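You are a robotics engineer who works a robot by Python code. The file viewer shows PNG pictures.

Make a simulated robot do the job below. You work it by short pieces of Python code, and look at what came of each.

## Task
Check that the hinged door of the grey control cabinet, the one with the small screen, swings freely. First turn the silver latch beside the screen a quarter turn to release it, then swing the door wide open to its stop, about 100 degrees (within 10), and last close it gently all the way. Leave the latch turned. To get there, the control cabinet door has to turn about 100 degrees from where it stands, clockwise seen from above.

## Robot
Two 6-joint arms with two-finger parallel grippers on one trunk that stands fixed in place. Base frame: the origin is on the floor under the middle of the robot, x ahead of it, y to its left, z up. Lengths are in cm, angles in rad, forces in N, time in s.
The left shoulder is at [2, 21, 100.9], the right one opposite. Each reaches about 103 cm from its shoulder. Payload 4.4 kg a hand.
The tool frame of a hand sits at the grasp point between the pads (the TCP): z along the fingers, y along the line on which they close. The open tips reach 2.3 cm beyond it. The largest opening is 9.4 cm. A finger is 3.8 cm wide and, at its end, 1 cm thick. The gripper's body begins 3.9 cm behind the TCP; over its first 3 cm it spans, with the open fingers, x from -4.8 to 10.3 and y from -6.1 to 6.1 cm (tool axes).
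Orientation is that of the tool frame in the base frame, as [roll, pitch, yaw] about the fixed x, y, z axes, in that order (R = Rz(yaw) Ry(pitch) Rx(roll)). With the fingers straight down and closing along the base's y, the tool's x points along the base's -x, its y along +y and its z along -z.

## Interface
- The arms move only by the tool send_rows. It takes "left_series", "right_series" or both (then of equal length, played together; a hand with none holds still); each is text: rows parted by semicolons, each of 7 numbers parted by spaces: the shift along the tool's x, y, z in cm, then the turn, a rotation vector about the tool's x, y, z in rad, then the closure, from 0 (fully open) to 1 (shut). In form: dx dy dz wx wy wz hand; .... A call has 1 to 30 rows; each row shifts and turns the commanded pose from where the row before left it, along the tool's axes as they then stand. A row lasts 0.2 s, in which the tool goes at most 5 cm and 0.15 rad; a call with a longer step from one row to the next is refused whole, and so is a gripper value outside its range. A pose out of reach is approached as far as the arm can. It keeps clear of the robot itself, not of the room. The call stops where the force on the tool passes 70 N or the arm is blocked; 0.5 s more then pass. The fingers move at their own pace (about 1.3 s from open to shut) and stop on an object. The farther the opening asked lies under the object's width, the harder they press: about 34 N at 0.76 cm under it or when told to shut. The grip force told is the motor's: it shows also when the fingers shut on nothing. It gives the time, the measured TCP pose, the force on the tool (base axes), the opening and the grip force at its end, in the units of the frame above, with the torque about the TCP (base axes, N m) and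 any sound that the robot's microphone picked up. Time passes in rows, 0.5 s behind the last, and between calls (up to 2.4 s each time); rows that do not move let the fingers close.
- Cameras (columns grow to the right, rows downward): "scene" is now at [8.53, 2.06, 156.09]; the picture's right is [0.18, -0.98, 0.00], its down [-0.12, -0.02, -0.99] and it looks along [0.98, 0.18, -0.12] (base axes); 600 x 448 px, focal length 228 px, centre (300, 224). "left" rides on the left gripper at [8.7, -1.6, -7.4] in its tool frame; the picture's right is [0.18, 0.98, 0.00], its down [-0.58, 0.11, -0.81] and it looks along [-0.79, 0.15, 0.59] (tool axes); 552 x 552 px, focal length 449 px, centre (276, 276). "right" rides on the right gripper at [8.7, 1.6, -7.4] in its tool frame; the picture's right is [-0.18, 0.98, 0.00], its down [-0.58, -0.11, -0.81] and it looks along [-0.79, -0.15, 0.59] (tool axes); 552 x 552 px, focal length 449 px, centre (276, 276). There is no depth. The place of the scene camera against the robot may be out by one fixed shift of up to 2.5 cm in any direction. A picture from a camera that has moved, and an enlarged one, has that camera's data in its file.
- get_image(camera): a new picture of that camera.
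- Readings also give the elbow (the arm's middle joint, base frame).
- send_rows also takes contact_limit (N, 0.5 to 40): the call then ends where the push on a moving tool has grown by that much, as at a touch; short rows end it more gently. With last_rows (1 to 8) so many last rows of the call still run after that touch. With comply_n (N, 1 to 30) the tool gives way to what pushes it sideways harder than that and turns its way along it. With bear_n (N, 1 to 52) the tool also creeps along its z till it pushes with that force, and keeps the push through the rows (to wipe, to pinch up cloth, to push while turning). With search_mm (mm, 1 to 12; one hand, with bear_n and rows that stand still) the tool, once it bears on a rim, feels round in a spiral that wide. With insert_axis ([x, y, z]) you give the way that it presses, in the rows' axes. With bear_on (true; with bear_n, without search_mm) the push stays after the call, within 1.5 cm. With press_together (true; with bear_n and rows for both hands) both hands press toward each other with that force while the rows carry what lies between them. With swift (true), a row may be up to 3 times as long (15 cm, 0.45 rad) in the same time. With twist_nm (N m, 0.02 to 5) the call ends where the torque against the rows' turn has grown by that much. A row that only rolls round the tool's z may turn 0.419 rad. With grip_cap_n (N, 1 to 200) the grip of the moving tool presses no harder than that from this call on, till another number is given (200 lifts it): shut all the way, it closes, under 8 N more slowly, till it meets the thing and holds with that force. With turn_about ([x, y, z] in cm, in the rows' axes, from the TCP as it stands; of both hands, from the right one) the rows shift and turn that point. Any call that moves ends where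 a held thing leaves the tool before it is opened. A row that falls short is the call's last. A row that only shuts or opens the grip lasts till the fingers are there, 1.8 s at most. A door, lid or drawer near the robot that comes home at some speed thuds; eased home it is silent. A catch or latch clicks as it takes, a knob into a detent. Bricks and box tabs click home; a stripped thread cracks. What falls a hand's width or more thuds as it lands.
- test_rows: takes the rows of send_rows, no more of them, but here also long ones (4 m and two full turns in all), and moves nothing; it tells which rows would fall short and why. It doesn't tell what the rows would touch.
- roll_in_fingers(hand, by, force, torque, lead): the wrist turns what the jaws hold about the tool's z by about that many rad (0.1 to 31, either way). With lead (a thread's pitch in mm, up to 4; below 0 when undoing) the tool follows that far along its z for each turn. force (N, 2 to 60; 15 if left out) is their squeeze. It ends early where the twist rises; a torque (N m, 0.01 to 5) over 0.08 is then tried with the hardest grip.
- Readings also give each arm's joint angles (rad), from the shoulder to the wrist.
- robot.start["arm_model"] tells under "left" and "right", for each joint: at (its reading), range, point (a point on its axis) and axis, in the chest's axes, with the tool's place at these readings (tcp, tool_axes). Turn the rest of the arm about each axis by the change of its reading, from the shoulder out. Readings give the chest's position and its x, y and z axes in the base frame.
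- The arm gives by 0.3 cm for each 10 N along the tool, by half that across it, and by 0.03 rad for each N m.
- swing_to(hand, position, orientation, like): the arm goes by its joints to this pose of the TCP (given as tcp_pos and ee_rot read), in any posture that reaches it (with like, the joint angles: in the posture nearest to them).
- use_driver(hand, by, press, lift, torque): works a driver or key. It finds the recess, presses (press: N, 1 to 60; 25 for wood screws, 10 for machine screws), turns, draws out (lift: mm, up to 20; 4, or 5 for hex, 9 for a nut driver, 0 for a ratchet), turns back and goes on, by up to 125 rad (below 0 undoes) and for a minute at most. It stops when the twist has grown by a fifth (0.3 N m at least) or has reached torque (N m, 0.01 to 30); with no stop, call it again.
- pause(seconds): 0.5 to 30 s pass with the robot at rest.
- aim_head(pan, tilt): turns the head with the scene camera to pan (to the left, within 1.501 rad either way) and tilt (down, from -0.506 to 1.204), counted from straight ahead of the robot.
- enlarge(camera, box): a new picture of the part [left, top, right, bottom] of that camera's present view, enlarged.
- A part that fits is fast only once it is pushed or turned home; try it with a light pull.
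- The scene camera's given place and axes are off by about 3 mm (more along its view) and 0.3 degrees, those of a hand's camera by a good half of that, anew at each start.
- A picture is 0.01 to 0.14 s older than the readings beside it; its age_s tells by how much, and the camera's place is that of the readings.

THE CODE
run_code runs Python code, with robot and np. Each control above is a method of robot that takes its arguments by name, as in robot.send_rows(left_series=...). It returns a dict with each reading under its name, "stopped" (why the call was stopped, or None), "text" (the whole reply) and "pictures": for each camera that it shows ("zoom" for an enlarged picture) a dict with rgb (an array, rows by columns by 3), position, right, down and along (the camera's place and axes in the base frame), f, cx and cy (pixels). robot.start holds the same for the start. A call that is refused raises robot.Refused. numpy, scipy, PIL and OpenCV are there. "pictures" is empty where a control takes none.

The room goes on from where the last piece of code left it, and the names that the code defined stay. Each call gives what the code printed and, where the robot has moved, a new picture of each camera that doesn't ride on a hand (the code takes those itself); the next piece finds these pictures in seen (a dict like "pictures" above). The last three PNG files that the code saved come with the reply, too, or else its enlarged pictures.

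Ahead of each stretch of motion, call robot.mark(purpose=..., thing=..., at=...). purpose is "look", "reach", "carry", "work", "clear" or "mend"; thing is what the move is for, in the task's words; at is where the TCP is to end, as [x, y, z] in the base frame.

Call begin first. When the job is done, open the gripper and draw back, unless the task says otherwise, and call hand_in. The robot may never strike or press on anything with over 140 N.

Request:
begin()

```text
The code runs in /workdir/runs/start0.
time: 0.0
left_tcp_pos: [58.03, 20.9, 126.41]
left_ee_rot: [-3.141, 0.0, 3.141]
left_contact_force: [0.4, 0.4, 0.7]
left_moment: [0.0, 0.01, 0.0]
left_gripper_width: 9.4
left_gripper_force: 0.0
left_joint angles: [-0.374, 0.354, 0.0, 1.435, -0.326, 1.489, 0.424]
left_elbow: [20.76, 28.34, 143.22]
right_tcp_pos: [58.07, -20.91, 126.46]
right_ee_rot: [3.139, 0.002, 3.141]
right_contact_force: [0.2, -0.7, -0.1]
right_moment: [-0.01, 0.0, -0.04]
right_gripper_width: 9.41
right_gripper_force: 0.1
right_joint angles: [-0.374, 0.353, 0.0, 1.436, -0.325, 1.485, 0.424]
right_elbow: [20.83, -28.61, 143.1]
chest position: [-0.03, 0.03, 100.89]
chest axes: [[1.0, 0.0, 0.0], [0.0, 1.0, 0.0], [0.0, 0.0, 1.0]]
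head pan, tilt: [0.178, 0.119]
at 0 s; pictures: scene
```

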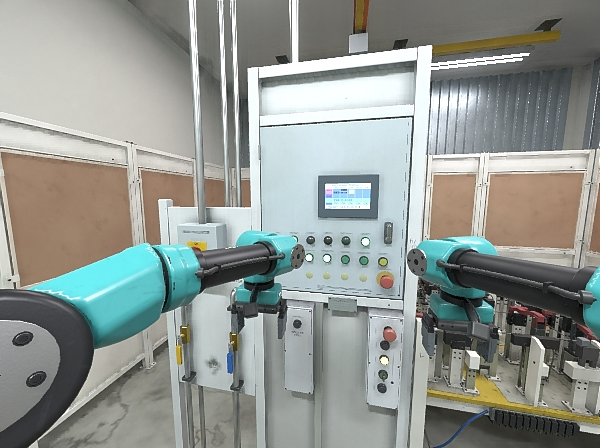

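```python
print({k:v for k,v in robot.start.items() if k not in('pictures',)})
from PIL import Image
def save(p,name):
    Image.fromarray(p['rgb'].astype(np.uint8)).save(name)
def info(p): return {k:v for k,v in p.items() if k!='rgb'}
S0=robot.start['pictures']['scene'];print(info(S0))
r=robot.enlarge(camera='scene',box=[240,100,440,320]); Z0=r['pictures']['zoom'];save(Z0,'a.png');print(info(Z0))
r=robot.enlarge(camera='scene',box=[355,195,430,270]); Z1=r['pictures']['zoom'];save(Z1,'b.png');print(info(Z1))
r=robot.get_image(camera='right'); R0=r['pictures']['right'];save(R0,'c.png');print(info(R0))
```

```text
{'stopped': None, 'text': 'time: 0.0\nleft_tcp_pos: [58.03, 20.9, 126.41]\nleft_ee_rot: [-3.141, 0.0, 3.141]\nleft_contact_force: [0.4, 0.4, 0.7]\nleft_moment: [0.0, 0.01, 0.0]\nleft_gripper_width: 9.4\nleft_gripper_force: 0.0\nleft_joint angles: [-0.374, 0.354, 0.0, 1.435, -0.326, 1.489, 0.424]\nleft_elbow: [20.76, 28.34, 143.22]\nright_tcp_pos: [58.07, -20.91, 126.46]\nright_ee_rot: [3.139, 0.002, 3.141]\nright_contact_force: [0.2, -0.7, -0.1]\nright_moment: [-0.01, 0.0, -0.04]\nright_gripper_width: 9.41\nright_gripper_force: 0.1\nright_joint angles: [-0.374, 0.353, 0.0, 1.436, -0.325, 1.485, 0.424]\nright_elbow: [20.83, -28.61, 143.1]\nchest position: [-0.03, 0.03, 100.89]\nchest axes: [[1.0, 0.0, 0.0], [0.0, 1.0, 0.0], [0.0, 0.0, 1.0]]\nhead pan, tilt: [0.178, 0.119]', 'time': 0.0, 'left_tcp_pos': [58.03, 20.9, 126.41], 'left_ee_rot': [-3.141, 0.0, 3.141], 'left_contact_force': [0.4, 0.4, 0.7], 'left_moment': [0.0, 0.01, 0.0], 'left_gripper_width': 9.4, 'left_gripper_force': 0.0, 'left_joint angles': [-0.374, 0.354, 0.0, 1.435, -0.326, 1.489, 0.424], 'left_elbow': [20.76, 28.34, 143.22], 'right_tcp_pos': [58.07, -20.91, 126.46], 'right_ee_rot': [3.139, 0.002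, 3.141], 'right_contact_force': [0.2, -0.7, -0.1], 'right_moment': [-0.01, 0.0, -0.04], 'right_gripper_width': 9.41, 'right_gripper_force': 0.1, 'right_joint angles': [-0.374, 0.353, 0.0, 1.436, -0.325, 1.485, 0.424], 'right_elbow': [20.83, -28.61, 143.1], 'chest position': [-0.03, 0.03, 100.89], 'chest axes': [[1.0, 0.0, 0.0], [0.0, 1.0, 0.0], [0.0, 0.0, 1.0]], 'head pan, tilt': [0.178, 0.119], 'arm_model': {'left': {'at': [-0.37402, 0.35448, 0.0, 1.43396, -0.32568, 1.48929, 0.42342], 'range': [[-2.25147, 2.25147], [-1.46608, 2.05949], [0.0, 0.0], [0.03491, 2.56563], [-2.86234, 2.86234], [-2.00713, 2.00713], [-3.00197, 3.00197]], 'point': [[2.0, 14.84, -16.77], [2.0, 20.96, 0.0], [6.53, 23.8, 12.97], [20.69, 28.62, 42.37], [32.28, 24.84, 45.29], [58.08, 20.98, 43.26], [58.08, 20.97, 36.26]], 'axis': [[0.0, 0.3429, 0.9394], [0.3654, 0.8744, -0.3192], [0.0, 0.0, 0.0], [0.3654, 0.8744, -0.3192], [-0.9089, 0.4092, 0.0805], [0.4105, 0.9119, -0.0003], [-0.0007, 0.0007, 1.0]], 'slides': [False, False, False, False, False, False, False], 'tcp': [58.09, 20.96, 25.56], 'tool_axes': [[-1.0, -0.0004, -0.0007], [-0.0004, 1.0, -0.0007], [0.0007, -0.0007, -1.0]]}, 'right': {'at': [-0.37367, 0.35325, 0.0, 1.43623, -0.32446, 1.48597, 0.42324], 'range': [[-2.25147, 2.25147], [-1.46608, 2.05949], [0.0, 0.0], [0.03491, 2.56563], [-2.86234, 2.86234], [-2.00713, 2.00713], [-3.00197, 3.00197]], 'point': [[2.0, -14.84, -16.77], [2.0, -20.96, 0.0], [6.52, -23.81, 12.97], [20.65, -28.65, 42.39], [32.25, -24.87, 45.29], [58.04, -21.01, 43.22], [58.05, -20.99, 36.22]], 'axis': [[0.0, 0.3429, -0.9394], [-0.365, 0.8746, 0.3192], [0.0, 0.0, 0.0], [-0.365, 0.8746, 0.3192], [0.9088, 0.4091, -0.0817], [-0.4103, 0.9119, 0.0017], [0.002, 0.0027, -1.0]], 'slides': [False, False, False, False, False, False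, False], 'tcp': [58.07, -20.96, 25.52], 'tool_axes': [[-1.0, 0.0005, -0.002], [0.0005, 1.0, 0.0027], [0.002, 0.0027, -1.0]]}}}
{'position': array([  8.53,   2.06, 156.09]), 'right': array([ 0.1763, -0.9843,  0.    ]), 'down': array([-0.116 , -0.0208, -0.993 ]), 'along': array([ 0.9775,  0.1751, -0.1179]), 'f': 228.1, 'cx': 300.0, 'cy': 224.0, 'age_s': 0.045}
{'position': array([  8.53,   2.06, 156.09]), 'right': array([ 0.1763, -0.9843,  0.    ]), 'down': array([-0.116 , -0.0208, -0.993 ]), 'along': array([ 0.9775,  0.1751, -0.1179]), 'f': 464.6, 'cx': 218.5, 'cy': 252.5, 'age_s': 0.045}
{'position': array([  8.53,   2.06, 156.09]), 'right': array([ 0.1763, -0.9843,  0.    ]), 'down': array([-0.116 , -0.0208, -0.993 ]), 'along': array([ 0.9775,  0.1751, -0.1179]), 'f': 1362.8, 'cx': -252.5, 'cy': 173.2, 'age_s': 0.045}
{'position': array([ 49.42, -19.42, 133.87]), 'right': array([0.1837, 0.983 , 0.0039]), 'down': array([ 0.5786, -0.1112,  0.808 ]), 'along': array([ 0.7946, -0.1462, -0.5892]), 'f': 449.1, 'cx': 276.0, 'cy': 276.0, 'age_s': 0.038}
at 0 s; pictures: a.png, b.png, c.png
```

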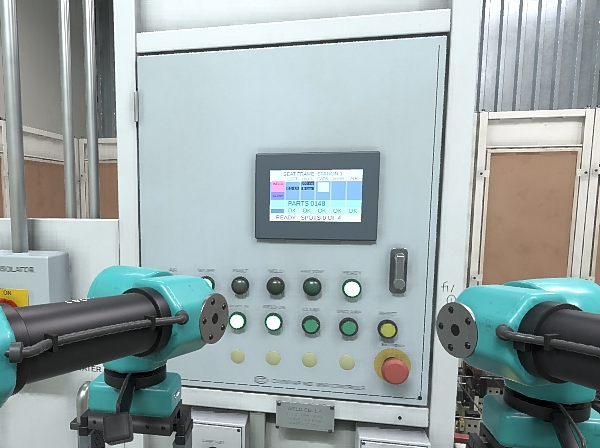

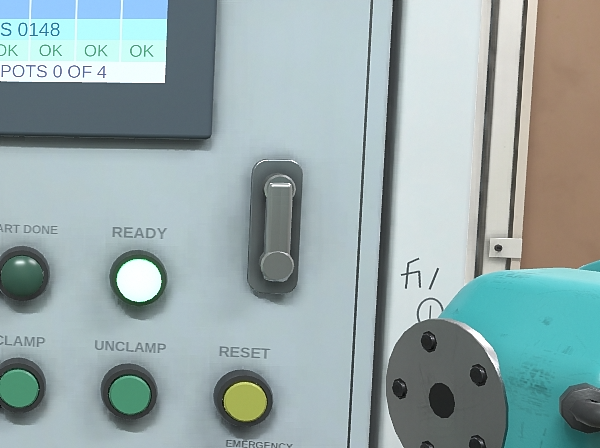

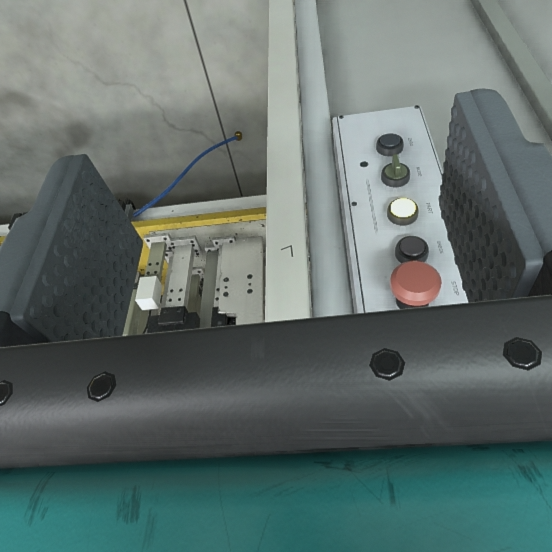

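```python
r=robot.get_image(camera='left'); L0=r['pictures']['left'];save(L0,'a.png');print(info(L0))
r=robot.enlarge(camera='scene',box=[270,280,430,420]); Z2=r['pictures']['zoom'];save(Z2,'b.png');print(info(Z2))
r=robot.enlarge(camera='scene',box=[368,215,408,250]); Z3=r['pictures']['zoom'];save(Z3,'c.png');print(info(Z3))
```

```text
{'position': array([ 49.45,  19.28, 133.96]), 'right': array([-0.1853,  0.9827, -0.0011]), 'down': array([0.58  , 0.1102, 0.8071]), 'along': array([ 0.7933,  0.1488, -0.5904]), 'f': 449.1, 'cx': 276.0, 'cy': 276.0, 'age_s': 0.038}
{'position': array([  8.53,   2.06, 156.09]), 'right': array([ 0.1763, -0.9843,  0.    ]), 'down': array([-0.116 , -0.0208, -0.993 ]), 'along': array([ 0.9775,  0.1751, -0.1179]), 'f': 730.1, 'cx': 140.0, 'cy': -179.2, 'age_s': 0.045}
{'position': array([  8.53,   2.06, 156.09]), 'right': array([ 0.1763, -0.9843,  0.    ]), 'down': array([-0.116 , -0.0208, -0.993 ]), 'along': array([ 0.9775,  0.1751, -0.1179]), 'f': 2920.2, 'cx': -826.4, 'cy': 115.2, 'age_s': 0.045}
at 0 s; pictures: a.png, b.png, c.png
```

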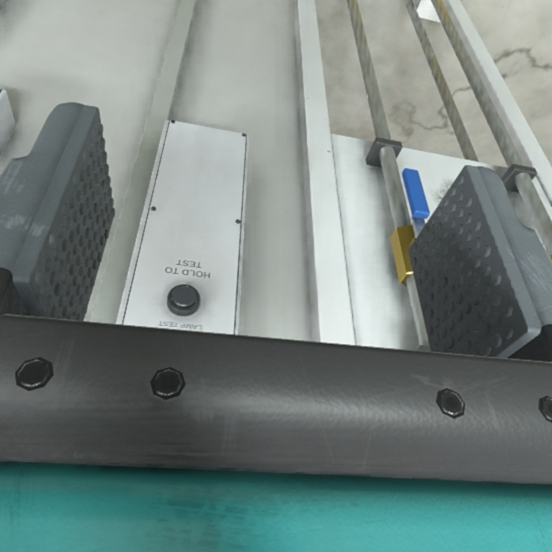

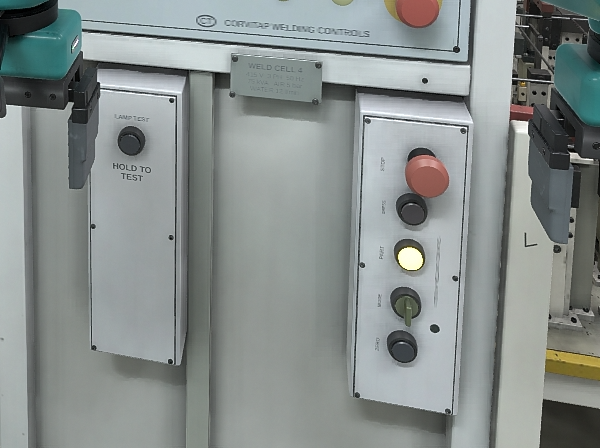

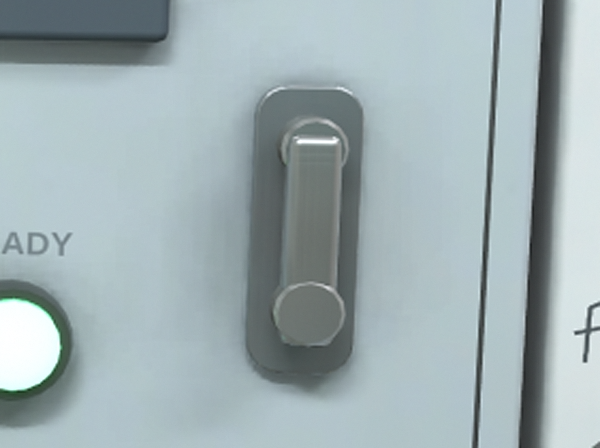

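```python
def ray(p,u,v):
    d=p['along']+p['right']*(u-p['cx'])/p['f']+p['down']*(v-p['cy'])/p['f']
    return np.array(p['position'],float),d/np.linalg.norm(d)
def tri(*obs):
    A=np.zeros((3,3));b=np.zeros(3);rs=[]
    for p,u,v in obs:
        o,d=ray(p,u,v);M=np.eye(3)-np.outer(d,d);A+=M;b+=M@o;rs.append((o,M))
    x=np.linalg.solve(A,b)
    return x.round(2),[round(float(np.linalg.norm(M@(x-o))),2) for o,M in rs]
def proj(p,x):
    d=np.array(x)-p['position'];z=d@p['along']
    return np.array([p['cx']+p['f']*(d@p['right'])/z,p['cy']+p['f']*(d@p['down'])/z])
print('L box')
print(tri((Z2,94,348),(L0,244.5,134.5)))
print(tri((Z2,170,361),(L0,173,122)))
print(tri((Z2,94,226.5),(L0,238,221.5)))
print(tri((Z2,171,237.5),(L0,153,209)))
print(tri((Z2,129,141),(L0,183,297)))
print('R box')
print(tri((Z2,357,394.5),(R0,417,107)))
print(tri((Z2,448,411),(R0,341,117)))
print(tri((Z2,455,278.5),(R0,354.5,203.5)))
print(tri((Z2,435,328.5),(R0,364,164)))
print(tri((Z2,410,258),(R0,403,208)))
print(tri((Z2,427,177),(R0,417,283)))
print(tri((Z2,525,246),(R0,290,246)))
for i,b in enumerate([[245,110,305,170],[380,105,440,165],[370,260,430,320]]):
    r=robot.enlarge(camera='scene',box=b); globals()['ZC%d'%i]=r['pictures']['zoom'];save(r['pictures']['zoom'],'abc'[i]+'.png')
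```

```text
L box
(array([89.4 , 22.28, 79.7 ]), [0.14, 0.14])
(array([88.35, 12.45, 80.66]), [0.28, 0.28])
(array([90.32, 22.33, 95.61]), [0.25, 0.25])
(array([88.22, 12.4 , 97.13]), [0.38, 0.38])
(array([ 86.27,  17.19, 109.9 ]), [0.32, 0.32])
R box
(array([84.18, -8.4 , 84.29]), [0.5, 0.5])
(array([ 83.97, -17.75,  84.15]), [0.52, 0.52])
(array([ 83.03, -17.61, 100.36]), [0.45, 0.45])
(array([ 83.47, -15.96,  94.04]), [0.49, 0.49])
(array([ 82.48, -13.04, 102.41]), [0.4, 0.4])
(array([ 79.63, -13.79, 113.26]), [0.36, 0.36])
(array([ 84.43, -24.61, 103.84]), [0.41, 0.41])
at 0 s; pictures: a.png, b.png, c.png
```

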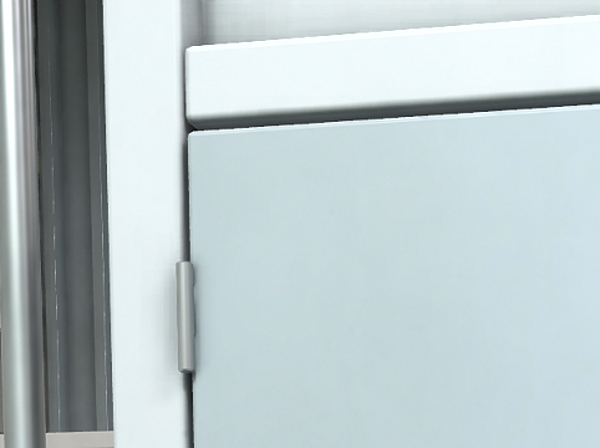

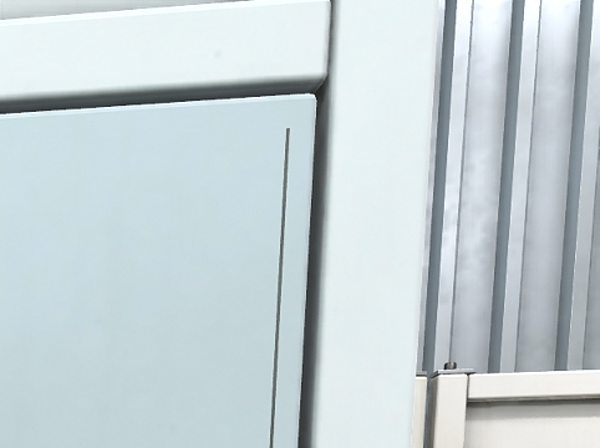

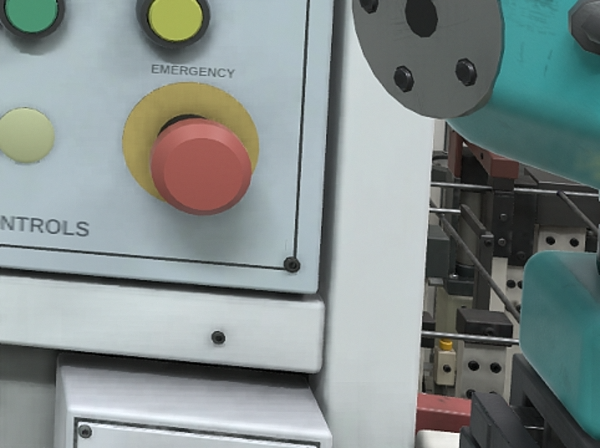

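```python
def hdir(a,b):
    n=np.cross(ray(*a)[1],ray(*b)[1]);d=np.cross(n,[0,0,1]);d/=np.linalg.norm(d)
    if d[1]<0:d=-d
    return d,np.degrees(np.arctan2(-d[0],d[1]))
print(hdir((ZC0,190,133),(ZC1,316,95)))
print(hdir((Z2,94,348),(Z2,170,361)))
print(hdir((Z2,84,29),(Z2,469,64)))
print(hdir((S0,249,68),(S0,432,45)))
def onplane(obs,p0,n):
    o,d=ray(*obs);return o+d*((np.array(p0)-o)@n)/(d@n)
for yaw in(-8,-10):
    n=np.array([np.cos(np.radians(yaw)),np.sin(np.radians(yaw)),0]);p0=[84.4,-24.6,104]
    print(yaw)
    for nm,o in dict(tl=(ZC0,190,133),tr=(ZC1,316,95),br=(ZC2,318,293),hinge=(ZC0,185,318),hub=(Z3,314,150),knob=(Z3,308,313),pl1=(Z3,255,88),pl2=(Z3,352,375),estop=(ZC2,190,145),ready=(Z1,139,279),reset=(Z1,244,400),scr=(Z1,212,138)).items():
        print(nm,onplane(o,p0,n).round(1))
```

```text
(array([ 0.03231333,  0.99947779, -0.        ]), np.float64(-1.8517395063958157))
(array([ 0.02235503,  0.9997501 , -0.        ]), np.float64(-1.2809554339222011))
(array([ 0.04200007,  0.99911761, -0.        ]), np.float64(-2.4071349885560966))
(array([ 0.03295488,  0.99945684, -0.        ]), np.float64(-1.888517750134436))
-8
tl [ 92.4  32.  181.4]
tr [ 85.3 -18.5 179.7]
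br [ 85.2 -18.6 122.5]
hinge [ 92.4  32.4 172.6]
hub [ 86.  -13.5 146.5]
knob [ 86.  -13.5 142.3]
pl1 [ 86.2 -12.  148. ]
pl2 [ 85.8 -14.6 140.7]
estop [ 86.  -13.  128.7]
ready [ 87.   -6.4 141.1]
reset [ 86.2 -12.1 134.6]
scr [ 86.5  -9.9 149.2]
-10
tl [ 94.5  32.7 182.1]
tr [ 85.5 -18.5 179.8]
br [ 85.5 -18.6 122.4]
hinge [ 94.6  33.2 173. ]
hub [ 86.3 -13.5 146.4]
knob [ 86.3 -13.6 142.2]
pl1 [ 86.6 -12.1 148. ]
pl2 [ 86.1 -14.7 140.7]
estop [ 86.4 -13.1 128.5]
ready [ 87.6  -6.4 141. ]
reset [ 86.6 -12.2 134.5]
scr [ 87.  -10.  149.1]
at 0 s; pictures: none, as the robot has not moved
```

```python
from scipy.optimize import least_squares
from scipy.spatial.transform import Rotation as Rot
Lp=[((94,348),(244.5,134.5)),((170,361),(173,122)),((94,226.5),(238,221.5)),((171,237.5),(153,209))]
Rp=[((357,394.5),(417,107)),((448,411),(341,117)),((455,278.5),(354.5,203.5)),((435,328.5),(364,164))]
def sh(p,s):
    q=dict(p);q['position']=p['position']+s;return q
yaw=np.radians(-1.9);n=np.array([np.cos(yaw),np.sin(yaw),0])
def res(x):
    r=[]
    for P,cam,d in((Lp,L0,x[3]),(Rp,R0,x[4]),([((525,246),(290,246))],R0,x[5])):
        for a,b in P:
            X=onplane((cam,*b),n*d,n);r+=list(proj(sh(Z2,x[:3]),X)-a)
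    return np.r_[r,x[:3]*0.5]
s=least_squares(res,[0,0,0,88,84,85]);print(s.x,s.fun.round(1))
for P,cam,d in((Lp,L0,s.x[3]),(Rp,R0,s.x[4])):
    for a,b in P: print(onplane((cam,*b),n*d,n).round(1))
off=s.x[:3]
for nm,o in dict(tl=(ZC0,190,133),tr=(ZC1,316,95),br=(ZC2,318,293),hinge=(ZC0,185,318),hub=(Z3,314,150),knob=(Z3,308,313),pl1=(Z3,255,88),pl2=(Z3,352,375),estop=(ZC2,190,145),ready=(Z1,139,279),reset=(Z1,244,400),scr=(Z1,212,138)).items():
    print(nm,onplane((sh(o[0],off),o[1],o[2]),n*s.x[5],n).round(1))
```

```text
[ 1.10679044  0.36160464  0.1808658  86.41574715 84.32098545 86.01984376] [-0.6  0.4  0.9  0.  -1.1 -1.   0.9 -1.1  0.6 -0.7 -0.2 -0.7 -0.7  1.
 -0.6  0.4  0.7  1.5  0.6  0.2  0.1]
[87.2 22.  82.8]
[86.9 12.6 83. ]
[87.2 22.  98.8]
[86.9 12.5 98.9]
[84.1 -8.3 85.1]
[ 83.8 -17.4  85.1]
[ 83.8 -17.4 100.2]
[ 83.8 -15.7  94.2]
tl [ 87.1  30.1 179.7]
tr [ 85.5 -17.9 179.6]
br [ 85.5 -18.  123.1]
hinge [ 87.1  30.5 171.5]
hub [ 85.6 -12.8 146.8]
knob [ 85.6 -12.9 142.7]
pl1 [ 85.7 -11.4 148.4]
pl2 [ 85.6 -14.  141.2]
estop [ 85.7 -12.4 129.4]
ready [ 85.9  -5.8 141.7]
reset [ 85.7 -11.5 135.2]
scr [ 85.8  -9.3 149.5]
at 0 s; pictures: none, as the robot has not moved
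```

```python
AM=robot.start['arm_model'];CH=np.array(robot.start['chest position'])
def fk(h,q,pts=False):
    m=AM[h];R=np.eye(3);t=np.zeros(3);P=[];A=[]
    for i in range(7):
        p=np.array(m['point'][i]);a=np.array(m['axis'][i])
        P.append(R@p+t+CH);A.append(R@a)
        if np.linalg.norm(a)>0:
            Ri=Rot.from_rotvec(a/np.linalg.norm(a)*(q[i]-m['at'][i])).as_matrix()
            t=t+R@(p-Ri@p);R=R@Ri
    T=np.array(m['tool_axes']).T
    o=(R@np.array(m['tcp'])+t+CH,R@T)
    return o+(np.array(P),np.array(A)) if pts else o
IDX=[0,1,3,4,5,6]
def ik(h,p,R,q0):
    rg=np.array(AM[h]['range'])[IDX]
    def f(x):
        q=np.zeros(7);q[IDX]=x;pp,RR=fk(h,q)
        return np.r_[pp-p,30*Rot.from_matrix(RR@R.T).as_rotvec()]
    s=least_squares(f,np.clip(np.array(q0)[IDX],rg[:,0]+1e-4,rg[:,1]-1e-4),bounds=(rg[:,0],rg[:,1]),max_nfev=60)
    q=np.zeros(7);q[IDX]=s.x;return q,np.linalg.norm(s.fun)
def allik(h,p,R,N=25):
    rg=np.array(AM[h]['range']);out=[];rs=np.random.RandomState(0)
    for i in range(N):
        q,e=ik(h,p,R,rs.uniform(rg[:,0],rg[:,1]))
        if e<0.05 and not any(np.abs(q-o).max()<0.05 for o in out):out.append(q)
    return out
Rz=lambda d:Rot.from_euler('z',d,degrees=True).as_matrix()
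Ry=lambda d:Rot.from_euler('y',d,degrees=True).as_matrix()
Rx=lambda d:Rot.from_euler('x',d,degrees=True).as_matrix()
np.set_printoptions(precision=2,suppress=True,linewidth=160)
H=np.array([87,30.5,0]);G=np.array([83,-10.5,146.8])
Rxl=np.array([[0,1,0],[0,0,1],[1,0,0]]).T.astype(float) # x left,y up,z fwd
for lean in(0,15,30):
    print('lean',lean)
    sols=allik('left',G,Rz(-1.9+lean)@Rxl)
    for q in sols:
        for a in range(0,106,15):
            p=H+Rz(-a)@(G-H);q,e=ik('left',p,Rz(-1.9+lean-a)@Rxl,q)
            P=fk('left',q,True)[2]
            print(a,q,round(e,2),'elbow',P[3],'wrist',P[5])
        print()
```

```text
lean 0
0 [-0.6   0.92  0.    0.76 -1.71  0.58 -0.18] 0.0 elbow [ 34.58   8.54 132.27] wrist [ 65.31  -9.91 146.81]
15 [-0.55  0.54  0.    1.36 -2.26  0.35  0.41] 0.0 elbow [ 25.45  20.47 141.53] wrist [ 55.59  -2.92 146.81]
30 [-0.48  0.29  0.    1.57 -2.86  0.09  0.98] 2.36 elbow [ 17.42  28.32 144.6 ] wrist [ 47.22   4.78 148.15]
45 [-0.5   0.06  0.    1.9  -1.13 -0.3  -0.77] 0.0 elbow [  8.16  33.7  145.65] wrist [ 43.09  17.26 146.81]
60 [-0.18 -0.06  0.    1.95 -1.7  -0.83 -0.32] 0.0 elbow [  3.31  36.85 145.05] wrist [ 41.16  29.08 146.81]
75 [ 0.13 -0.05  0.    1.82 -1.89 -1.4  -0.24] 0.0 elbow [  3.93  37.31 144.86] wrist [ 42.35  40.99 146.81]
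90 [ 0.35  0.1   0.    1.55 -1.97 -1.91 -0.2 ] 0.0 elbow [ 10.23  39.67 143.15] wrist [ 46.59  52.19 146.81]
105 [ 0.42  0.23  0.    1.35 -1.95 -2.01 -0.16] 9.22 elbow [ 15.44  41.99 140.65] wrist [ 50.35  57.67 145.98]

0 [-0.56  1.08  0.    0.06  2.2  -0.68  2.05] 0.0 elbow [ 38.46   5.79 126.2 ] wrist [ 65.31  -9.92 146.8 ]
15 [-0.58  0.57  0.    0.99  1.92 -0.32  2.47] 0.0 elbow [ 25.97  18.88 141.17] wrist [ 55.59  -2.92 146.8 ]
30 [-0.48  0.3   0.    1.46  2.63  0.03  1.77] 1.44 elbow [ 17.67  28.28 144.52] wrist [ 47.29   5.26 146.37]
45 [-0.45  0.09  0.    1.6   1.4   0.34  3.  ] 2.99 elbow [  9.56  33.34 145.53] wrist [ 42.83  16.86 143.89]
60 [-0.22 -0.03  0.    1.66  1.36  0.84  3.  ] 4.47 elbow [  4.75  36.47 145.11] wrist [ 40.99  28.57 142.66]
75 [ 0.06 -0.02  0.    1.56  1.31  1.4   3.  ] 5.84 elbow [  4.97  37.22 144.83] wrist [ 41.9   40.51 142.  ]
90 [0.28 0.09 0.   1.34 1.27 1.89 3.  ] 7.52 elbow [  9.97  39.   143.49] wrist [ 45.    51.36 141.68]
105 [0.36 0.2  0.   1.17 1.24 2.01 3.  ] 13.26 elbow [ 14.23  40.78 141.65] wrist [ 47.85  56.68 141.25]

lean 15
lean 30
at 0 s; pictures: none, as the robot has not moved
```

```python
r=robot.enlarge(camera='scene',box=[222,295,297,351]); ZF1=r['pictures']['zoom'];save(ZF1,'a.png')
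r=robot.enlarge(camera='scene',box=[428,310,503,366]); ZF2=r['pictures']['zoom'];save(ZF2,'b.png')
r=robot.enlarge(camera='scene',box=[372,220,406,246]); ZL=r['pictures']['zoom']
import cv2
im=ZL['rgb'][:,170:400].astype(np.float32)
im=np.clip((im-60)*255/150,0,255).astype(np.uint8)
Image.fromarray(cv2.resize(im,None,fx=2.4,fy=2.4,interpolation=cv2.INTER_CUBIC)).save('c.png')
```

```text
at 0 s; pictures: a.png, b.png, c.png
```

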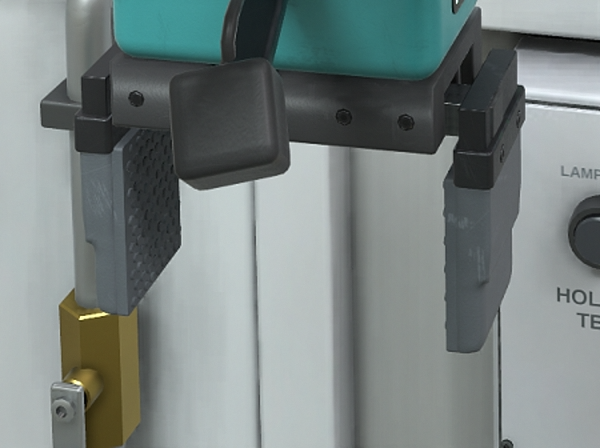

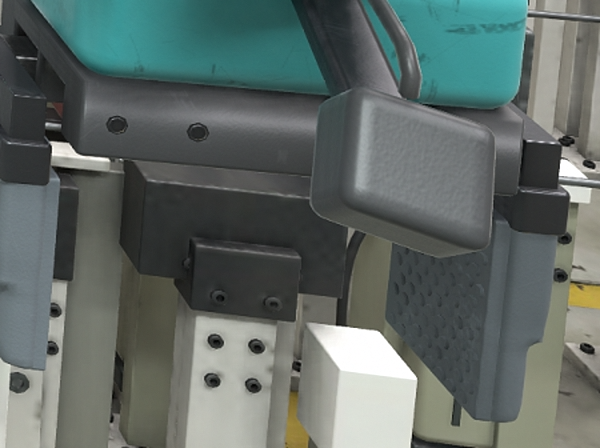

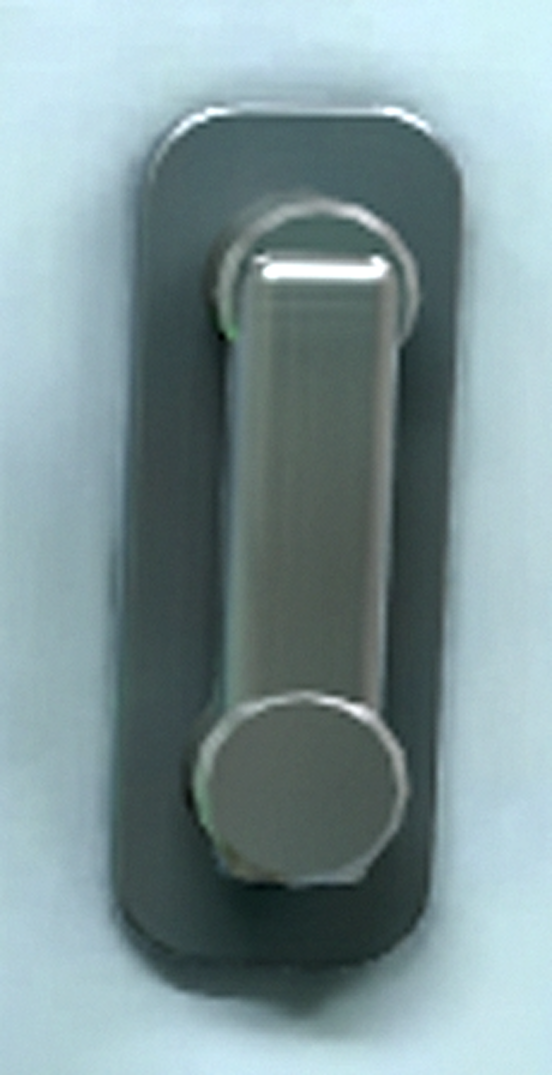

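```python
st=robot.start
def pose(r,h): return np.array(r[h+'_tcp_pos']),Rot.from_euler('xyz',r[h+'_ee_rot']).as_matrix()
pl,Rl=pose(st,'left');pr,Rr=pose(st,'right')
for uv in[(466,167),(440,205),(410,250),(415,290),(430,348),(500,240),(540,325)]:
    X=onplane((L0,*uv),pl+4.7*Rl[:,1],Rl[:,1]);print('L+',uv,Rl.T@(X-pl),proj(ZF1,X),proj(sh(ZF1,off),X))
for uv in[(99,108),(115,212),(86,320)]:
    X=onplane((L0,*uv),pl-4.7*Rl[:,1],Rl[:,1]);print('L-',uv,Rl.T@(X-pl),proj(ZF1,X),proj(sh(ZF1,off),X))
for uv in[(86,156),(142,240),(122,333)]:
    X=onplane((R0,*uv),pr-4.7*Rr[:,1],Rr[:,1]);print('R-',uv,Rr.T@(X-pr),proj(ZF2,X),proj(sh(ZF2,off),X))
for uv in[(456,95),(441,200)]:
    X=onplane((R0,*uv),pr+4.7*Rr[:,1],Rr[:,1]);print('R+',uv,Rr.T@(X-pr),proj(ZF2,X),proj(sh(ZF2,off),X))
for o in(np.zeros(3),off):
    for a,b,p_,R_ in[((ZF1,406,122),(L0,35,373),pl,Rl),((ZF1,344,116),(L0,168,383),pl,Rl),((ZF1,136,98),(L0,556,410),pl,Rl),((ZF2,197,132),(R0,388,364),pr,Rr),((ZF2,117,125),(R0,522,354),pr,Rr)]:
        X,e=tri((sh(a[0],o),a[1],a[2]),b);print(R_.T@(X-p_),e)
    print()
```

```text
L+ (466, 167) [1.84 4.7  1.69] [128.72 275.1 ] [123.78 303.68]
L+ (440, 205) [0.41 4.7  1.71] [149.33 249.11] [144.94 276.43]
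L+ (410, 250) [-1.63  4.7   1.69] [177.15 212.92] [173.47 238.56]
L+ (415, 290) [-1.86  4.7   0.28] [178.77 167.1 ] [175.12 191.81]
L+ (430, 348) [-1.75  4.7  -1.76] [175.4  107.72] [171.67 131.4 ]
L+ (500, 240) [ 2.02  4.7  -0.97] [123.06 193.84] [117.96 220.96]
L+ (540, 325) [ 2.18  4.7  -3.25] [118.03 123.63] [112.77 149.47]
L- (99, 108) [ 1.43 -4.7   2.27] [437.4  318.55] [439.01 348.72]
L- (115, 212) [-2.35 -4.7   2.37] [470.96 249.82] [473.13 276.6 ]
L- (86, 320) [-2.59 -4.7  -1.4 ] [471.67 131.48] [473.87 155.97]
R- (86, 156) [ 2.12 -4.7   1.94] [411.95 378.95] [455.18 419.19]
R- (142, 240) [-1.31 -4.7   1.99] [335.52 291.8 ] [373.89 327.13]
R- (122, 333) [-1.38 -4.7  -1.34] [345.61 173.05] [384.5 205.8]
R+ (456, 95) [1.67 4.7  2.64] [ -6.94 346.33] [ 24.1  383.89]
R+ (441, 200) [-1.85  4.7   2.57] [-53.33 258.9 ] [-25.48 291.89]
[ 2.06 -4.02 -4.48] [0.39, 0.39]
[ 2.11 -2.15 -4.5 ] [0.4, 0.4]
[ 3.57  3.28 -5.17] [0.3, 0.3]
[ 4.75  1.83 -5.54] [0.11, 0.11]
[ 4.05  3.26 -5.19] [0.14, 0.14]

[ 1.89 -3.96 -4.77] [0.04, 0.04]
[ 1.67 -2.07 -4.67] [0.06, 0.06]
[ 3.03  3.54 -5.3 ] [0.03, 0.03]
[ 3.08  1.92 -5.1 ] [0.18, 0.18]
[ 2.94  3.59 -5.03] [0.16, 0.16]
at 0 s; pictures: none, as the robot has not moved
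```

```python
import time
def ikf(h,p,R,q0,it=40):
    rg=np.array(AM[h]['range']);q=np.array(q0,float)
    for k in range(it):
        pp,RR,P,A=fk(h,q,True)
        e=np.r_[p-pp,30*Rot.from_matrix(R@RR.T).as_rotvec()]
        if np.linalg.norm(e)<0.01:break
        J=np.array([np.r_[np.cross(A[i],pp-P[i]),30*A[i]] for i in IDX]).T
        dq=np.linalg.solve(J.T@J+(0.05+0.3*np.linalg.norm(e))*np.eye(6),J.T@e)
        dq*=min(1,0.4/np.abs(dq).max());q[IDX]+=dq;q=np.clip(q,rg[:,0],rg[:,1])
    return q,np.linalg.norm(e)
def allik(h,p,R,N=30):
    rg=np.array(AM[h]['range']);out=[];rs=np.random.RandomState(0)
    for i in range(N):
        q0=rs.uniform(rg[:,0],rg[:,1]);q0[:4]=[rs.uniform(-1,.5),rs.uniform(0,1),0,rs.uniform(.3,2)]
        q,e=ikf(h,p,R,q0,60)
        if e<0.05 and not any(np.abs(q-o).max()<0.08 for o in out):out.append(q)
    return out
t0=time.time()
H=np.array([87,30.8,0])
for nm,G in dict(topL=[83.1,-10.6,146.8],topR=[83.1,-14,146.8],botL=[83.1,-10.6,142.8],botR=[83.1,-14,142.8]).items():
  G=np.array(G)
  for roll in(0,180):
    R0_=Rxl@Rz(roll)
    for q in allik('left',G,Rz(-1.9-5)@R0_):
        out=[];q00=q.copy()
        for a in range(0,101,4):
            lean=-5+0.2*a
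            q,e=ikf('left',H+Rz(-a)@(G-H),Rz(-1.9+lean-a)@R0_,q);out.append(round(float(e),1))
        print(nm,roll,q00,q,out)
print(time.time()-t0)
```

```text
topL 0 [-0.59  0.89  0.    0.8  -1.71  0.48 -0.18] [ 0.4   0.19  0.    0.99  1.35  2.01 -2.89] [0.0, 0.0, 0.0, 0.0, 0.0, 0.0, 0.0, 10.7, 14.8, 16.6, 0.4, 0.0, 0.0, 0.0, 0.0, 0.0, 0.0, 0.0, 0.0, 0.0, 0.0, 0.0, 0.0, 0.0, 0.0, 0.0]
topL 0 [-0.54  0.99  0.    0.24  2.26 -0.57  2.04] [0.4  0.19 0.   1.   1.35 2.01 3.  ] [0.0, 0.0, 0.0, 0.0, 0.0, 0.0, 0.0, 0.3, 2.7, 11.0, 15.4, 15.3, 13.7, 12.3, 11.2, 10.3, 9.7, 9.1, 8.7, 8.5, 8.3, 8.4, 8.7, 9.3, 10.3, 11.7]
topL 180 [-0.59  0.89  0.    0.8  -1.71  0.48  2.97] [0.4  0.19 0.   0.99 1.35 2.01 0.25] [0.0, 5.1, 9.6, 13.4, 17.0, 20.5, 23.7, 25.1, 20.3, 2.8, 0.4, 0.0, 0.0, 0.0, 0.0, 0.0, 0.0, 0.0, 0.0, 0.0, 0.0, 0.0, 0.0, 0.0, 0.0, 0.0]
topL 180 [-0.54  0.99  0.    0.24  2.26 -0.57 -1.1 ] [ 0.49  0.16  0.    1.41 -1.95 -1.98  2.97] [0.0, 0.0, 0.0, 0.0, 0.0, 0.0, 0.0, 0.3, 2.7, 2.6, 0.4, 0.0, 0.0, 0.0, 0.0, 0.0, 0.0, 0.0, 0.0, 0.0, 0.0, 0.0, 0.0, 0.0, 0.0, 0.0]
topR 0 [-0.63  0.99  0.    0.62 -1.56  0.52 -0.34] [ 0.54  0.1   0.    1.48 -1.96 -2.01 -0.2 ] [0.0, 0.0, 0.0, 0.0, 0.0, 0.0, 0.0, 1.6, 13.0, 16.1, 16.9, 0.0, 0.0, 0.0, 0.0, 0.0, 0.0, 0.0, 0.0, 0.0, 0.0, 0.0, 0.0, 0.0, 0.0, 0.3]
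topR 180 [-0.63  0.99  0.    0.62 -1.56  0.52  2.8 ] [0.44 0.13 0.   1.07 1.35 2.01 0.23] [0.0, 3.0, 8.1, 12.1, 15.7, 19.2, 22.6, 25.5, 26.0, 18.4, 2.3, 0.0, 0.0, 0.0, 0.0, 0.0, 0.0, 0.0, 0.0, 0.0, 0.0, 0.0, 0.0, 0.0, 0.0, 1.2]
topR 180 [-0.67  1.2   0.    0.15 -1.16  0.61  2.33] [0.44 0.13 0.   1.07 1.35 2.01 0.23] [0.0, 114.4, 112.8, 111.7, 110.7, 109.8, 109.1, 108.8, 109.3, 110.6, 112.0, 112.4, 112.5, 113.4, 114.6, 97.0, 53.1, 37.5, 26.4, 0.0, 0.0, 0.0, 0.0, 0.0, 0.0, 1.2]
botL 0 [-0.55  0.84  0.    0.97 -1.98  0.48  0.12] [ 0.52  0.15  0.    1.51 -2.   -1.97 -0.28] [0.0, 0.0, 0.0, 0.0, 0.0, 0.0, 4.7, 14.8, 23.9, 29.9, 32.3, 25.0, 0.0, 0.0, 0.0, 0.0, 0.0, 0.0, 0.0, 0.0, 0.0, 0.0, 0.0, 0.0, 0.0, 0.0]
botL 0 [-0.55  0.9   0.    0.51  1.98 -0.48  2.36] [0.42 0.19 0.   1.11 1.3  2.   3.  ] [0.0, 0.0, 0.0, 0.0, 0.0, 0.0, 0.0, 0.0, 0.2, 4.1, 4.7, 4.9, 5.1, 5.2, 5.3, 5.3, 5.3, 5.2, 5.1, 5.1, 5.1, 5.2, 5.5, 6.1, 6.9, 8.1]
botL 180 [-0.55  0.9   0.    0.51  1.98 -0.48 -0.78] [0.42 0.19 0.   1.11 1.3  2.   0.13] [0.0, 0.0, 0.0, 0.0, 0.0, 0.0, 0.0, 0.0, 0.2, 0.0, 0.0, 0.0, 0.0, 0.0, 0.0, 0.0, 0.0, 0.0, 0.0, 0.0, 0.0, 0.0, 0.0, 0.0, 0.0, 0.0]
botR 0 [-0.59  0.91  0.    0.87 -1.88  0.5   0.03] [ 0.57  0.09  0.    1.58 -2.01 -2.01 -0.31] [0.0, 0.0, 0.0, 0.0, 0.0, 0.0, 0.0, 7.0, 16.9, 26.0, 32.4, 35.2, 20.9, 0.0, 0.0, 0.0, 0.0, 0.0, 0.0, 0.0, 0.0, 0.0, 0.0, 0.0, 0.0, 0.0]
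botR 0 [-0.58  0.99  0.    0.37  2.05 -0.53  2.27] [0.46 0.12 0.   1.19 1.3  2.01 3.  ] [0.0, 0.0, 0.0, 0.0, 0.0, 0.0, 0.0, 0.0, 0.4, 0.0, 2.9, 4.2, 5.0, 5.5, 5.7, 5.8, 5.7, 5.5, 5.3, 5.1, 5.0, 5.0, 5.1, 5.5, 6.2, 7.4]
botR 180 [-0.58  0.99  0.    0.37  2.05 -0.53 -0.87] [0.46 0.12 0.   1.19 1.3  2.01 0.1 ] [0.0, 0.0, 0.0, 0.0, 0.0, 0.0, 0.0, 0.0, 0.0, 0.0, 0.0, 0.0, 0.0, 0.0, 0.0, 0.0, 0.0, 0.0, 0.0, 0.0, 0.0, 0.0, 0.0, 0.0, 0.0, 0.9]
4.301562309265137
at 0 s; pictures: none, as the robot has not moved
```

```python
Rup=np.array([[0,0,1],[0,-1,0],[1,0,0]]).T.astype(float)   # x up, y right, z fwd
Rdn=np.array([[0,0,-1],[0,1,0],[1,0,0]]).T.astype(float)   # x down, y left, z fwd
def sweep(h,G,R,angs,H=H,verbose=True,tag=''):
    a0=angs[0]
    for q in allik(h,H+Rz(-a0)@(G-H),Rz(-1.9-a0)@R):
        out=[];Q=[]
        for a in angs:
            q,e=ikf(h,H+Rz(-a)@(G-H),Rz(-1.9-a)@R,q);out.append(e);Q.append(q)
        Q=np.array(Q);bad=[a for a,e in zip(angs,out) if e>0.1]
        print(tag,Q[0],Q[-1],'maxstep',np.abs(np.diff(Q,axis=0)).max().round(2),'bad',bad[:1],bad[-1:],round(max(out),1))
for nm,G in dict(topL=[83.3,-10.6,146.5],topR=[83.3,-15,146.5]).items():
  for pitch in(25,40,55):
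    sweep('left',np.array(G),Ry(-pitch)@Rup,list(range(0,101,4)),tag=f'{nm} p{pitch}')
print('right on latch')
for roll in(0,180):
  for lean in(0,20):
    sweep('right',np.array([83.1,-12.8,146.8]),Rz(lean)@Rxl@Rz(roll),list(range(0,81,4)),tag=f'roll{roll} lean{lean}')
print('edge pinch')
for h in('right','left'):
 for z in(130,145):
  for pitch in(-40,0,40):
    sweep(h,np.array([86.5,-17.5,z]),Rz(90)@Ry(-pitch)@Rdn,list(range(100,19,-4)),tag=f'{h} z{z} p{pitch}')
```

```text
topL p25 [-0.49  0.92  0.    0.84 -2.67  0.66 -0.88] [ 0.73  0.31  0.    1.55 -2.86  2.01  2.24] maxstep 0.24 bad [8] [100] 70.3
topL p25 [-0.63  0.96  0.    0.53  0.89 -0.53  1.76] [ 0.42  0.27  0.    1.41 -1.77 -2.01  3.  ] maxstep 0.26 bad [36] [100] 48.4
topL p40 [-0.63  1.01  0.    0.59  0.39 -0.73  2.21] [ 0.39  0.25  0.    1.58 -1.53 -2.01  3.  ] maxstep 0.26 bad [36] [100] 48.8
topL p55 [-0.6   1.15  0.    0.44  0.1  -0.89  2.43] [ 0.33  0.23  0.    1.72 -1.28 -2.01  3.  ] maxstep 0.33 bad [36] [100] 49.6
topR p25 [-0.54  1.03  0.    0.68 -2.57  0.63 -1.  ] [ 0.8   0.25  0.    1.65 -2.86  2.01  2.34] maxstep 0.27 bad [12] [100] 70.4
topR p25 [-0.66  1.09  0.    0.26  1.12 -0.48  1.5 ] [ 0.48  0.21  0.    1.47 -1.85 -2.01  3.  ] maxstep 0.39 bad [40] [100] 47.9
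topR p40 [-0.66  1.16  0.    0.3   0.51 -0.61  2.06] [ 0.45  0.19  0.    1.63 -1.61 -2.01  3.  ] maxstep 0.42 bad [40] [100] 48.6
right on latch
roll0 lean0 [-0.31  0.63  0.    0.75  2.03 -0.39 -0.84] [-1.18  1.27  0.    0.03  0.78 -2.01 -0.84] maxstep 0.34 bad [56] [80] 14.6
roll0 lean0 [-0.31  0.59  0.    1.16 -2.06  0.39 -2.97] [-1.1   1.14  0.    0.6  -1.87  2.01 -3.  ] maxstep 0.29 bad [56] [80] 21.6
roll180 lean0 [-0.31  0.59  0.    1.16 -2.06  0.39  0.17] [-1.08  1.34  0.    0.19 -2.08  2.01 -0.5 ] maxstep 0.56 bad [56] [80] 15.9
roll180 lean0 [-0.31  0.63  0.    0.75  2.03 -0.39  2.3 ] [-1.17  1.09  0.    0.43  0.82 -2.01  2.46] maxstep 0.34 bad [56] [80] 11.8
edge pinch
right z130 p-40 [-1.3   0.93  0.    1.13 -0.97  1.45  1.66] [-0.23  0.5   0.    1.07  0.41  1.18 -1.1 ] maxstep 0.36 bad [] [] 0.0
right z130 p-40 [-1.2   0.97  0.    0.74  2.16 -1.57 -1.82] [-0.06  0.28  0.    1.86  2.86 -0.18 -3.  ] maxstep 0.28 bad [52] [20] 35.6
right z130 p0 [-1.28  0.93  0.    1.47 -1.69  1.56  2.05] [-0.    0.45  0.    1.67 -1.66 -1.07  0.98] maxstep 2.2 bad [60] [32] 26.3
right z130 p0 [-1.3   0.96  0.    1.04  1.47 -1.53 -1.48] [-0.    0.45  0.    1.67 -1.66 -1.07  0.98] maxstep 0.37 bad [] [] 0.0
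right z130 p40 [-1.29  1.04  0.    1.24  0.8  -1.79 -1.26] [-0.06  0.58  0.    1.75 -1.05 -1.57  0.6 ] maxstep 0.17 bad [] [] 0.0
right z130 p40 [-1.14  1.02  0.    1.54 -2.37  1.92  2.15] [ 0.22  0.23  0.    1.83 -2.86  0.62  3.  ] maxstep 0.24 bad [72] [20] 56.2
right z145 p0 [-1.3   0.93  0.    1.08 -1.67  1.53  1.66] [-0.06  0.43  0.    1.32 -1.84 -1.07  1.4 ] maxstep 2.63 bad [52] [48] 15.0
right z145 p0 [-1.32  0.98  0.    0.6   1.5  -1.51 -1.9 ] [-0.15  0.47  0.    0.9   1.1   1.13 -1.31] maxstep 1.32 bad [48] [48] 1.4
right z145 p40 [-1.31  0.96  0.    0.99  0.78 -1.57 -1.52] [-0.15  0.48  0.    1.53 -1.03 -1.35  0.84] maxstep 0.19 bad [] [] 0.0
right z145 p40 [-1.17  0.93  0.    1.3  -2.41  1.69  1.9 ] [-0.28  0.31  0.    1.12 -2.86  0.05  3.  ] maxstep 0.3 bad [68] [20] 40.8
left z130 p-40 [-0.03 -0.37  0.    2.08 -0.17  0.6  -0.24] [-0.79  1.17  0.    0.52 -1.11  1.95  1.74] maxstep 0.45 bad [20] [20] 3.8
left z130 p-40 [ 0.5  -0.38  0.    2.14 -2.62 -0.64  1.97] [-0.79  1.17  0.    0.52 -1.11  1.95  1.74] maxstep 1.76 bad [92] [20] 40.7
left z130 p0 [ 0.31 -0.4   0.    2.48 -0.92 -0.65  0.43] [-0.8   1.42  0.    0.03  1.15 -1.83 -2.07] maxstep 0.75 bad [20] [20] 5.7
left z130 p0 [ 0.53 -0.36  0.    2.13  1.69  0.73 -2.13] [-0.73  0.33  0.    2.34  2.86  0.68 -3.  ] maxstep 0.48 bad [84] [20] 74.7
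left z130 p40 [ 0.69 -0.12  0.    2.32  2.27  1.62 -2.73] [-0.71  0.63  0.    2.12  2.86  1.59 -3.  ] maxstep 0.16 bad [92] [20] 73.9
left z145 p-40 [-0.23 -0.33  0.    1.69 -0.3   0.98 -0.07] [-0.82  1.26  0.    0.03 -1.3   2.01  1.35] maxstep 0.78 bad [32] [20] 10.2
left z145 p0 [ 0.05 -0.44  0.    1.85  0.81  0.34 -1.15] [-0.78  1.05  0.    0.76 -1.86  1.95  1.53] maxstep 2.07 bad [96] [20] 5.8
left z145 p0 [ 0.23 -0.46  0.    2.18 -1.41 -0.43  1.02] [-0.78  1.05  0.    0.76 -1.86  1.95  1.53] maxstep 1.13 bad [96] [20] 5.7
left z145 p40 [ 0.12 -0.35  0.    2.31 -0.53 -1.12  0.17] [-0.8   1.33  0.    0.06  0.53 -1.54 -2.1 ] maxstep 0.51 bad [20] [20] 2.5
left z145 p40 [ 0.54 -0.32  0.    2.06  2.3   1.21 -2.47] [-0.77  0.47  0.    1.98  2.86  1.13 -3.  ] maxstep 0.22 bad [88] [20] 74.0
at 0 s; pictures: none, as the robot has not moved
```

```python
qs=np.array(st['right_joint angles'])
def path_ik(h,q,poses):
    Q=[];E=[]
    for p,R in poses:
        q,e=ikf(h,p,R,q);Q.append(q);E.append(e)
    return np.array(Q),np.array(E)
def lerp(p0,R0,p1,R1,n):
    w=Rot.from_matrix(R1@R0.T).as_rotvec()
    return [(p0+(p1-p0)*s,Rot.from_rotvec(w*s).as_matrix()@R0) for s in np.linspace(0,1,n+1)[1:]]
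D=Rz(-1.9)
for nm,Rg in dict(a0=Rdn,a12=Ry(-12)@Rdn,a20=Ry(-20)@Rdn,b=Rx(-90)@Rdn,c=Rx(-179)@Rdn).items():
    G=np.array([83.1,-12.8,144.7])
    Q,E=path_ik('right',qs,lerp(pr,Rr,G-[6,0,0],D@Rg,20)+lerp(G-[6,0,0],D@Rg,G,D@Rg,4))
    print(nm,Q[-1],E.max().round(2),np.abs(np.diff(Q,axis=0)).max().round(2))
    for pz in(146.8,142.7):
        C=np.array([83.1,-12.8,pz])
        for sg in(1,-1):
            Q2,E2=path_ik('right',Q[-1],[(C+D@Rx(sg*a)@(G-C),D@Rx(sg*a)@Rg) for a in range(0,91,10)])
            print('   ',pz,'CW' if sg>0 else 'CCW',Q2[-1],E2.max().round(2))
```

```text
a0 [-0.29  0.58  0.    1.21 -2.19  0.4   1.87] 0.0 0.18
    146.8 CW [-0.34  0.61  0.    1.14 -2.02  0.42  3.  ] 8.2
    146.8 CCW [-0.28  0.57  0.    1.17 -2.09  0.36  0.19] 0.0
    142.7 CW [-0.25  0.56  0.    1.26 -2.29  0.38  3.  ] 16.27
    142.7 CCW [-0.3   0.6   0.    1.25 -2.26  0.43  0.38] 0.0
a12 [-0.24  0.59  0.    1.21 -2.72  0.48  2.37] 0.0 0.22
    146.8 CW [-0.39  0.66  0.    1.09 -1.94  0.67  3.  ] 6.02
    146.8 CCW [-0.17  0.57  0.    1.   -2.86 -0.05  1.1 ] 7.88
    142.7 CW [-0.31  0.6   0.    1.25 -2.12  0.64  3.  ] 12.09
    142.7 CCW [-0.22  0.58  0.    1.17 -2.72  0.14  0.81] 3.12
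a20 [-0.21  0.61  0.    1.2  -2.86  0.59  2.56] 2.43 0.25
    146.8 CW [-0.42  0.71  0.    1.02 -1.9   0.83  3.  ] 4.64
    146.8 CCW [-0.33  0.56  0.    1.09 -0.7   0.04 -1.2 ] 28.23
    142.7 CW [-0.34  0.64  0.    1.2  -2.04  0.8   3.  ] 10.19
    142.7 CCW [-0.22  0.59  0.    1.16 -2.51  0.04  0.6 ] 26.94
b [-0.29  0.58  0.    1.21 -2.19  0.4   0.3 ] 0.0 0.17
    146.8 CW [-0.34  0.61  0.    1.14 -2.03  0.42  1.72] 0.0
    146.8 CCW [-0.28  0.57  0.    1.17 -2.09  0.36 -1.38] 0.0
    142.7 CW [-0.24  0.56  0.    1.27 -2.33  0.38  2.01] 0.0
    142.7 CCW [-0.3   0.6   0.    1.25 -2.26  0.43 -1.19] 0.0
c [-0.29  0.58  0.    1.21 -2.19  0.4  -1.25] 0.0 0.15
    146.8 CW [-0.34  0.61  0.    1.14 -2.03  0.42  0.16] 0.0
    146.8 CCW [-0.28  0.57  0.    1.17 -2.09  0.36 -2.93] 0.0
    142.7 CW [-0.24  0.56  0.    1.27 -2.33  0.38  0.46] 0.0
    142.7 CCW [-0.3   0.6   0.    1.25 -2.26  0.43 -2.74] 0.0
at 0 s; pictures: none, as the robot has not moved
```

```python
robot.mark(purpose='look',thing='room to the left of the control cabinet door',at=[58,21,126.4])
r=robot.aim_head(pan=0.55,tilt=0.17)
print(r['text'])
S1=robot.get_image(camera='scene')['pictures']['scene'];print(info(S1))
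u,v=proj(sh(S1,off),[85.6,-12.8,144.7]);print(u,v)
ZL2=robot.enlarge(camera='scene',box=[int(u-30),int(v-22),int(u+30),int(v+23)])['pictures']['zoom'];save(ZL2,'a.png')
```

```text
time: 1.2
left_tcp_pos: [58.03, 20.9, 126.41]
left_ee_rot: [-3.141, 0.0, 3.141]
left_contact_force: [-0.2, -0.6, -0.2]
left_moment: [-0.02, 0.01, 0.0]
left_gripper_width: 9.4
left_gripper_force: 0.0
left_joint angles: [-0.374, 0.354, 0.0, 1.435, -0.326, 1.489, 0.424]
left_elbow: [20.76, 28.34, 143.22]
right_tcp_pos: [58.07, -20.91, 126.46]
right_ee_rot: [3.139, 0.002, 3.141]
right_contact_force: [0.2, -0.2, 0.4]
right_moment: [0.01, 0.0, -0.03]
right_gripper_width: 9.41
right_gripper_force: 0.1
right_joint angles: [-0.374, 0.353, 0.0, 1.436, -0.325, 1.485, 0.424]
right_elbow: [20.83, -28.61, 143.1]
chest position: [-0.03, 0.03, 100.89]
chest axes: [[1.0, 0.0, 0.0], [0.0, 1.0, 0.0], [0.0, 0.0, 1.0]]
head pan, tilt: [0.55, 0.168]
{'position': array([  7.02,   6.15, 155.51]), 'right': array([ 0.52, -0.85,  0.  ]), 'down': array([-0.14, -0.09, -0.99]), 'along': array([ 0.84,  0.52, -0.17]), 'f': 228.1, 'cx': 300.0, 'cy': 224.0, 'age_s': 0.03}
528.1422400164477 229.86301010633815
at 1 s; pictures: scene, a.png
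```

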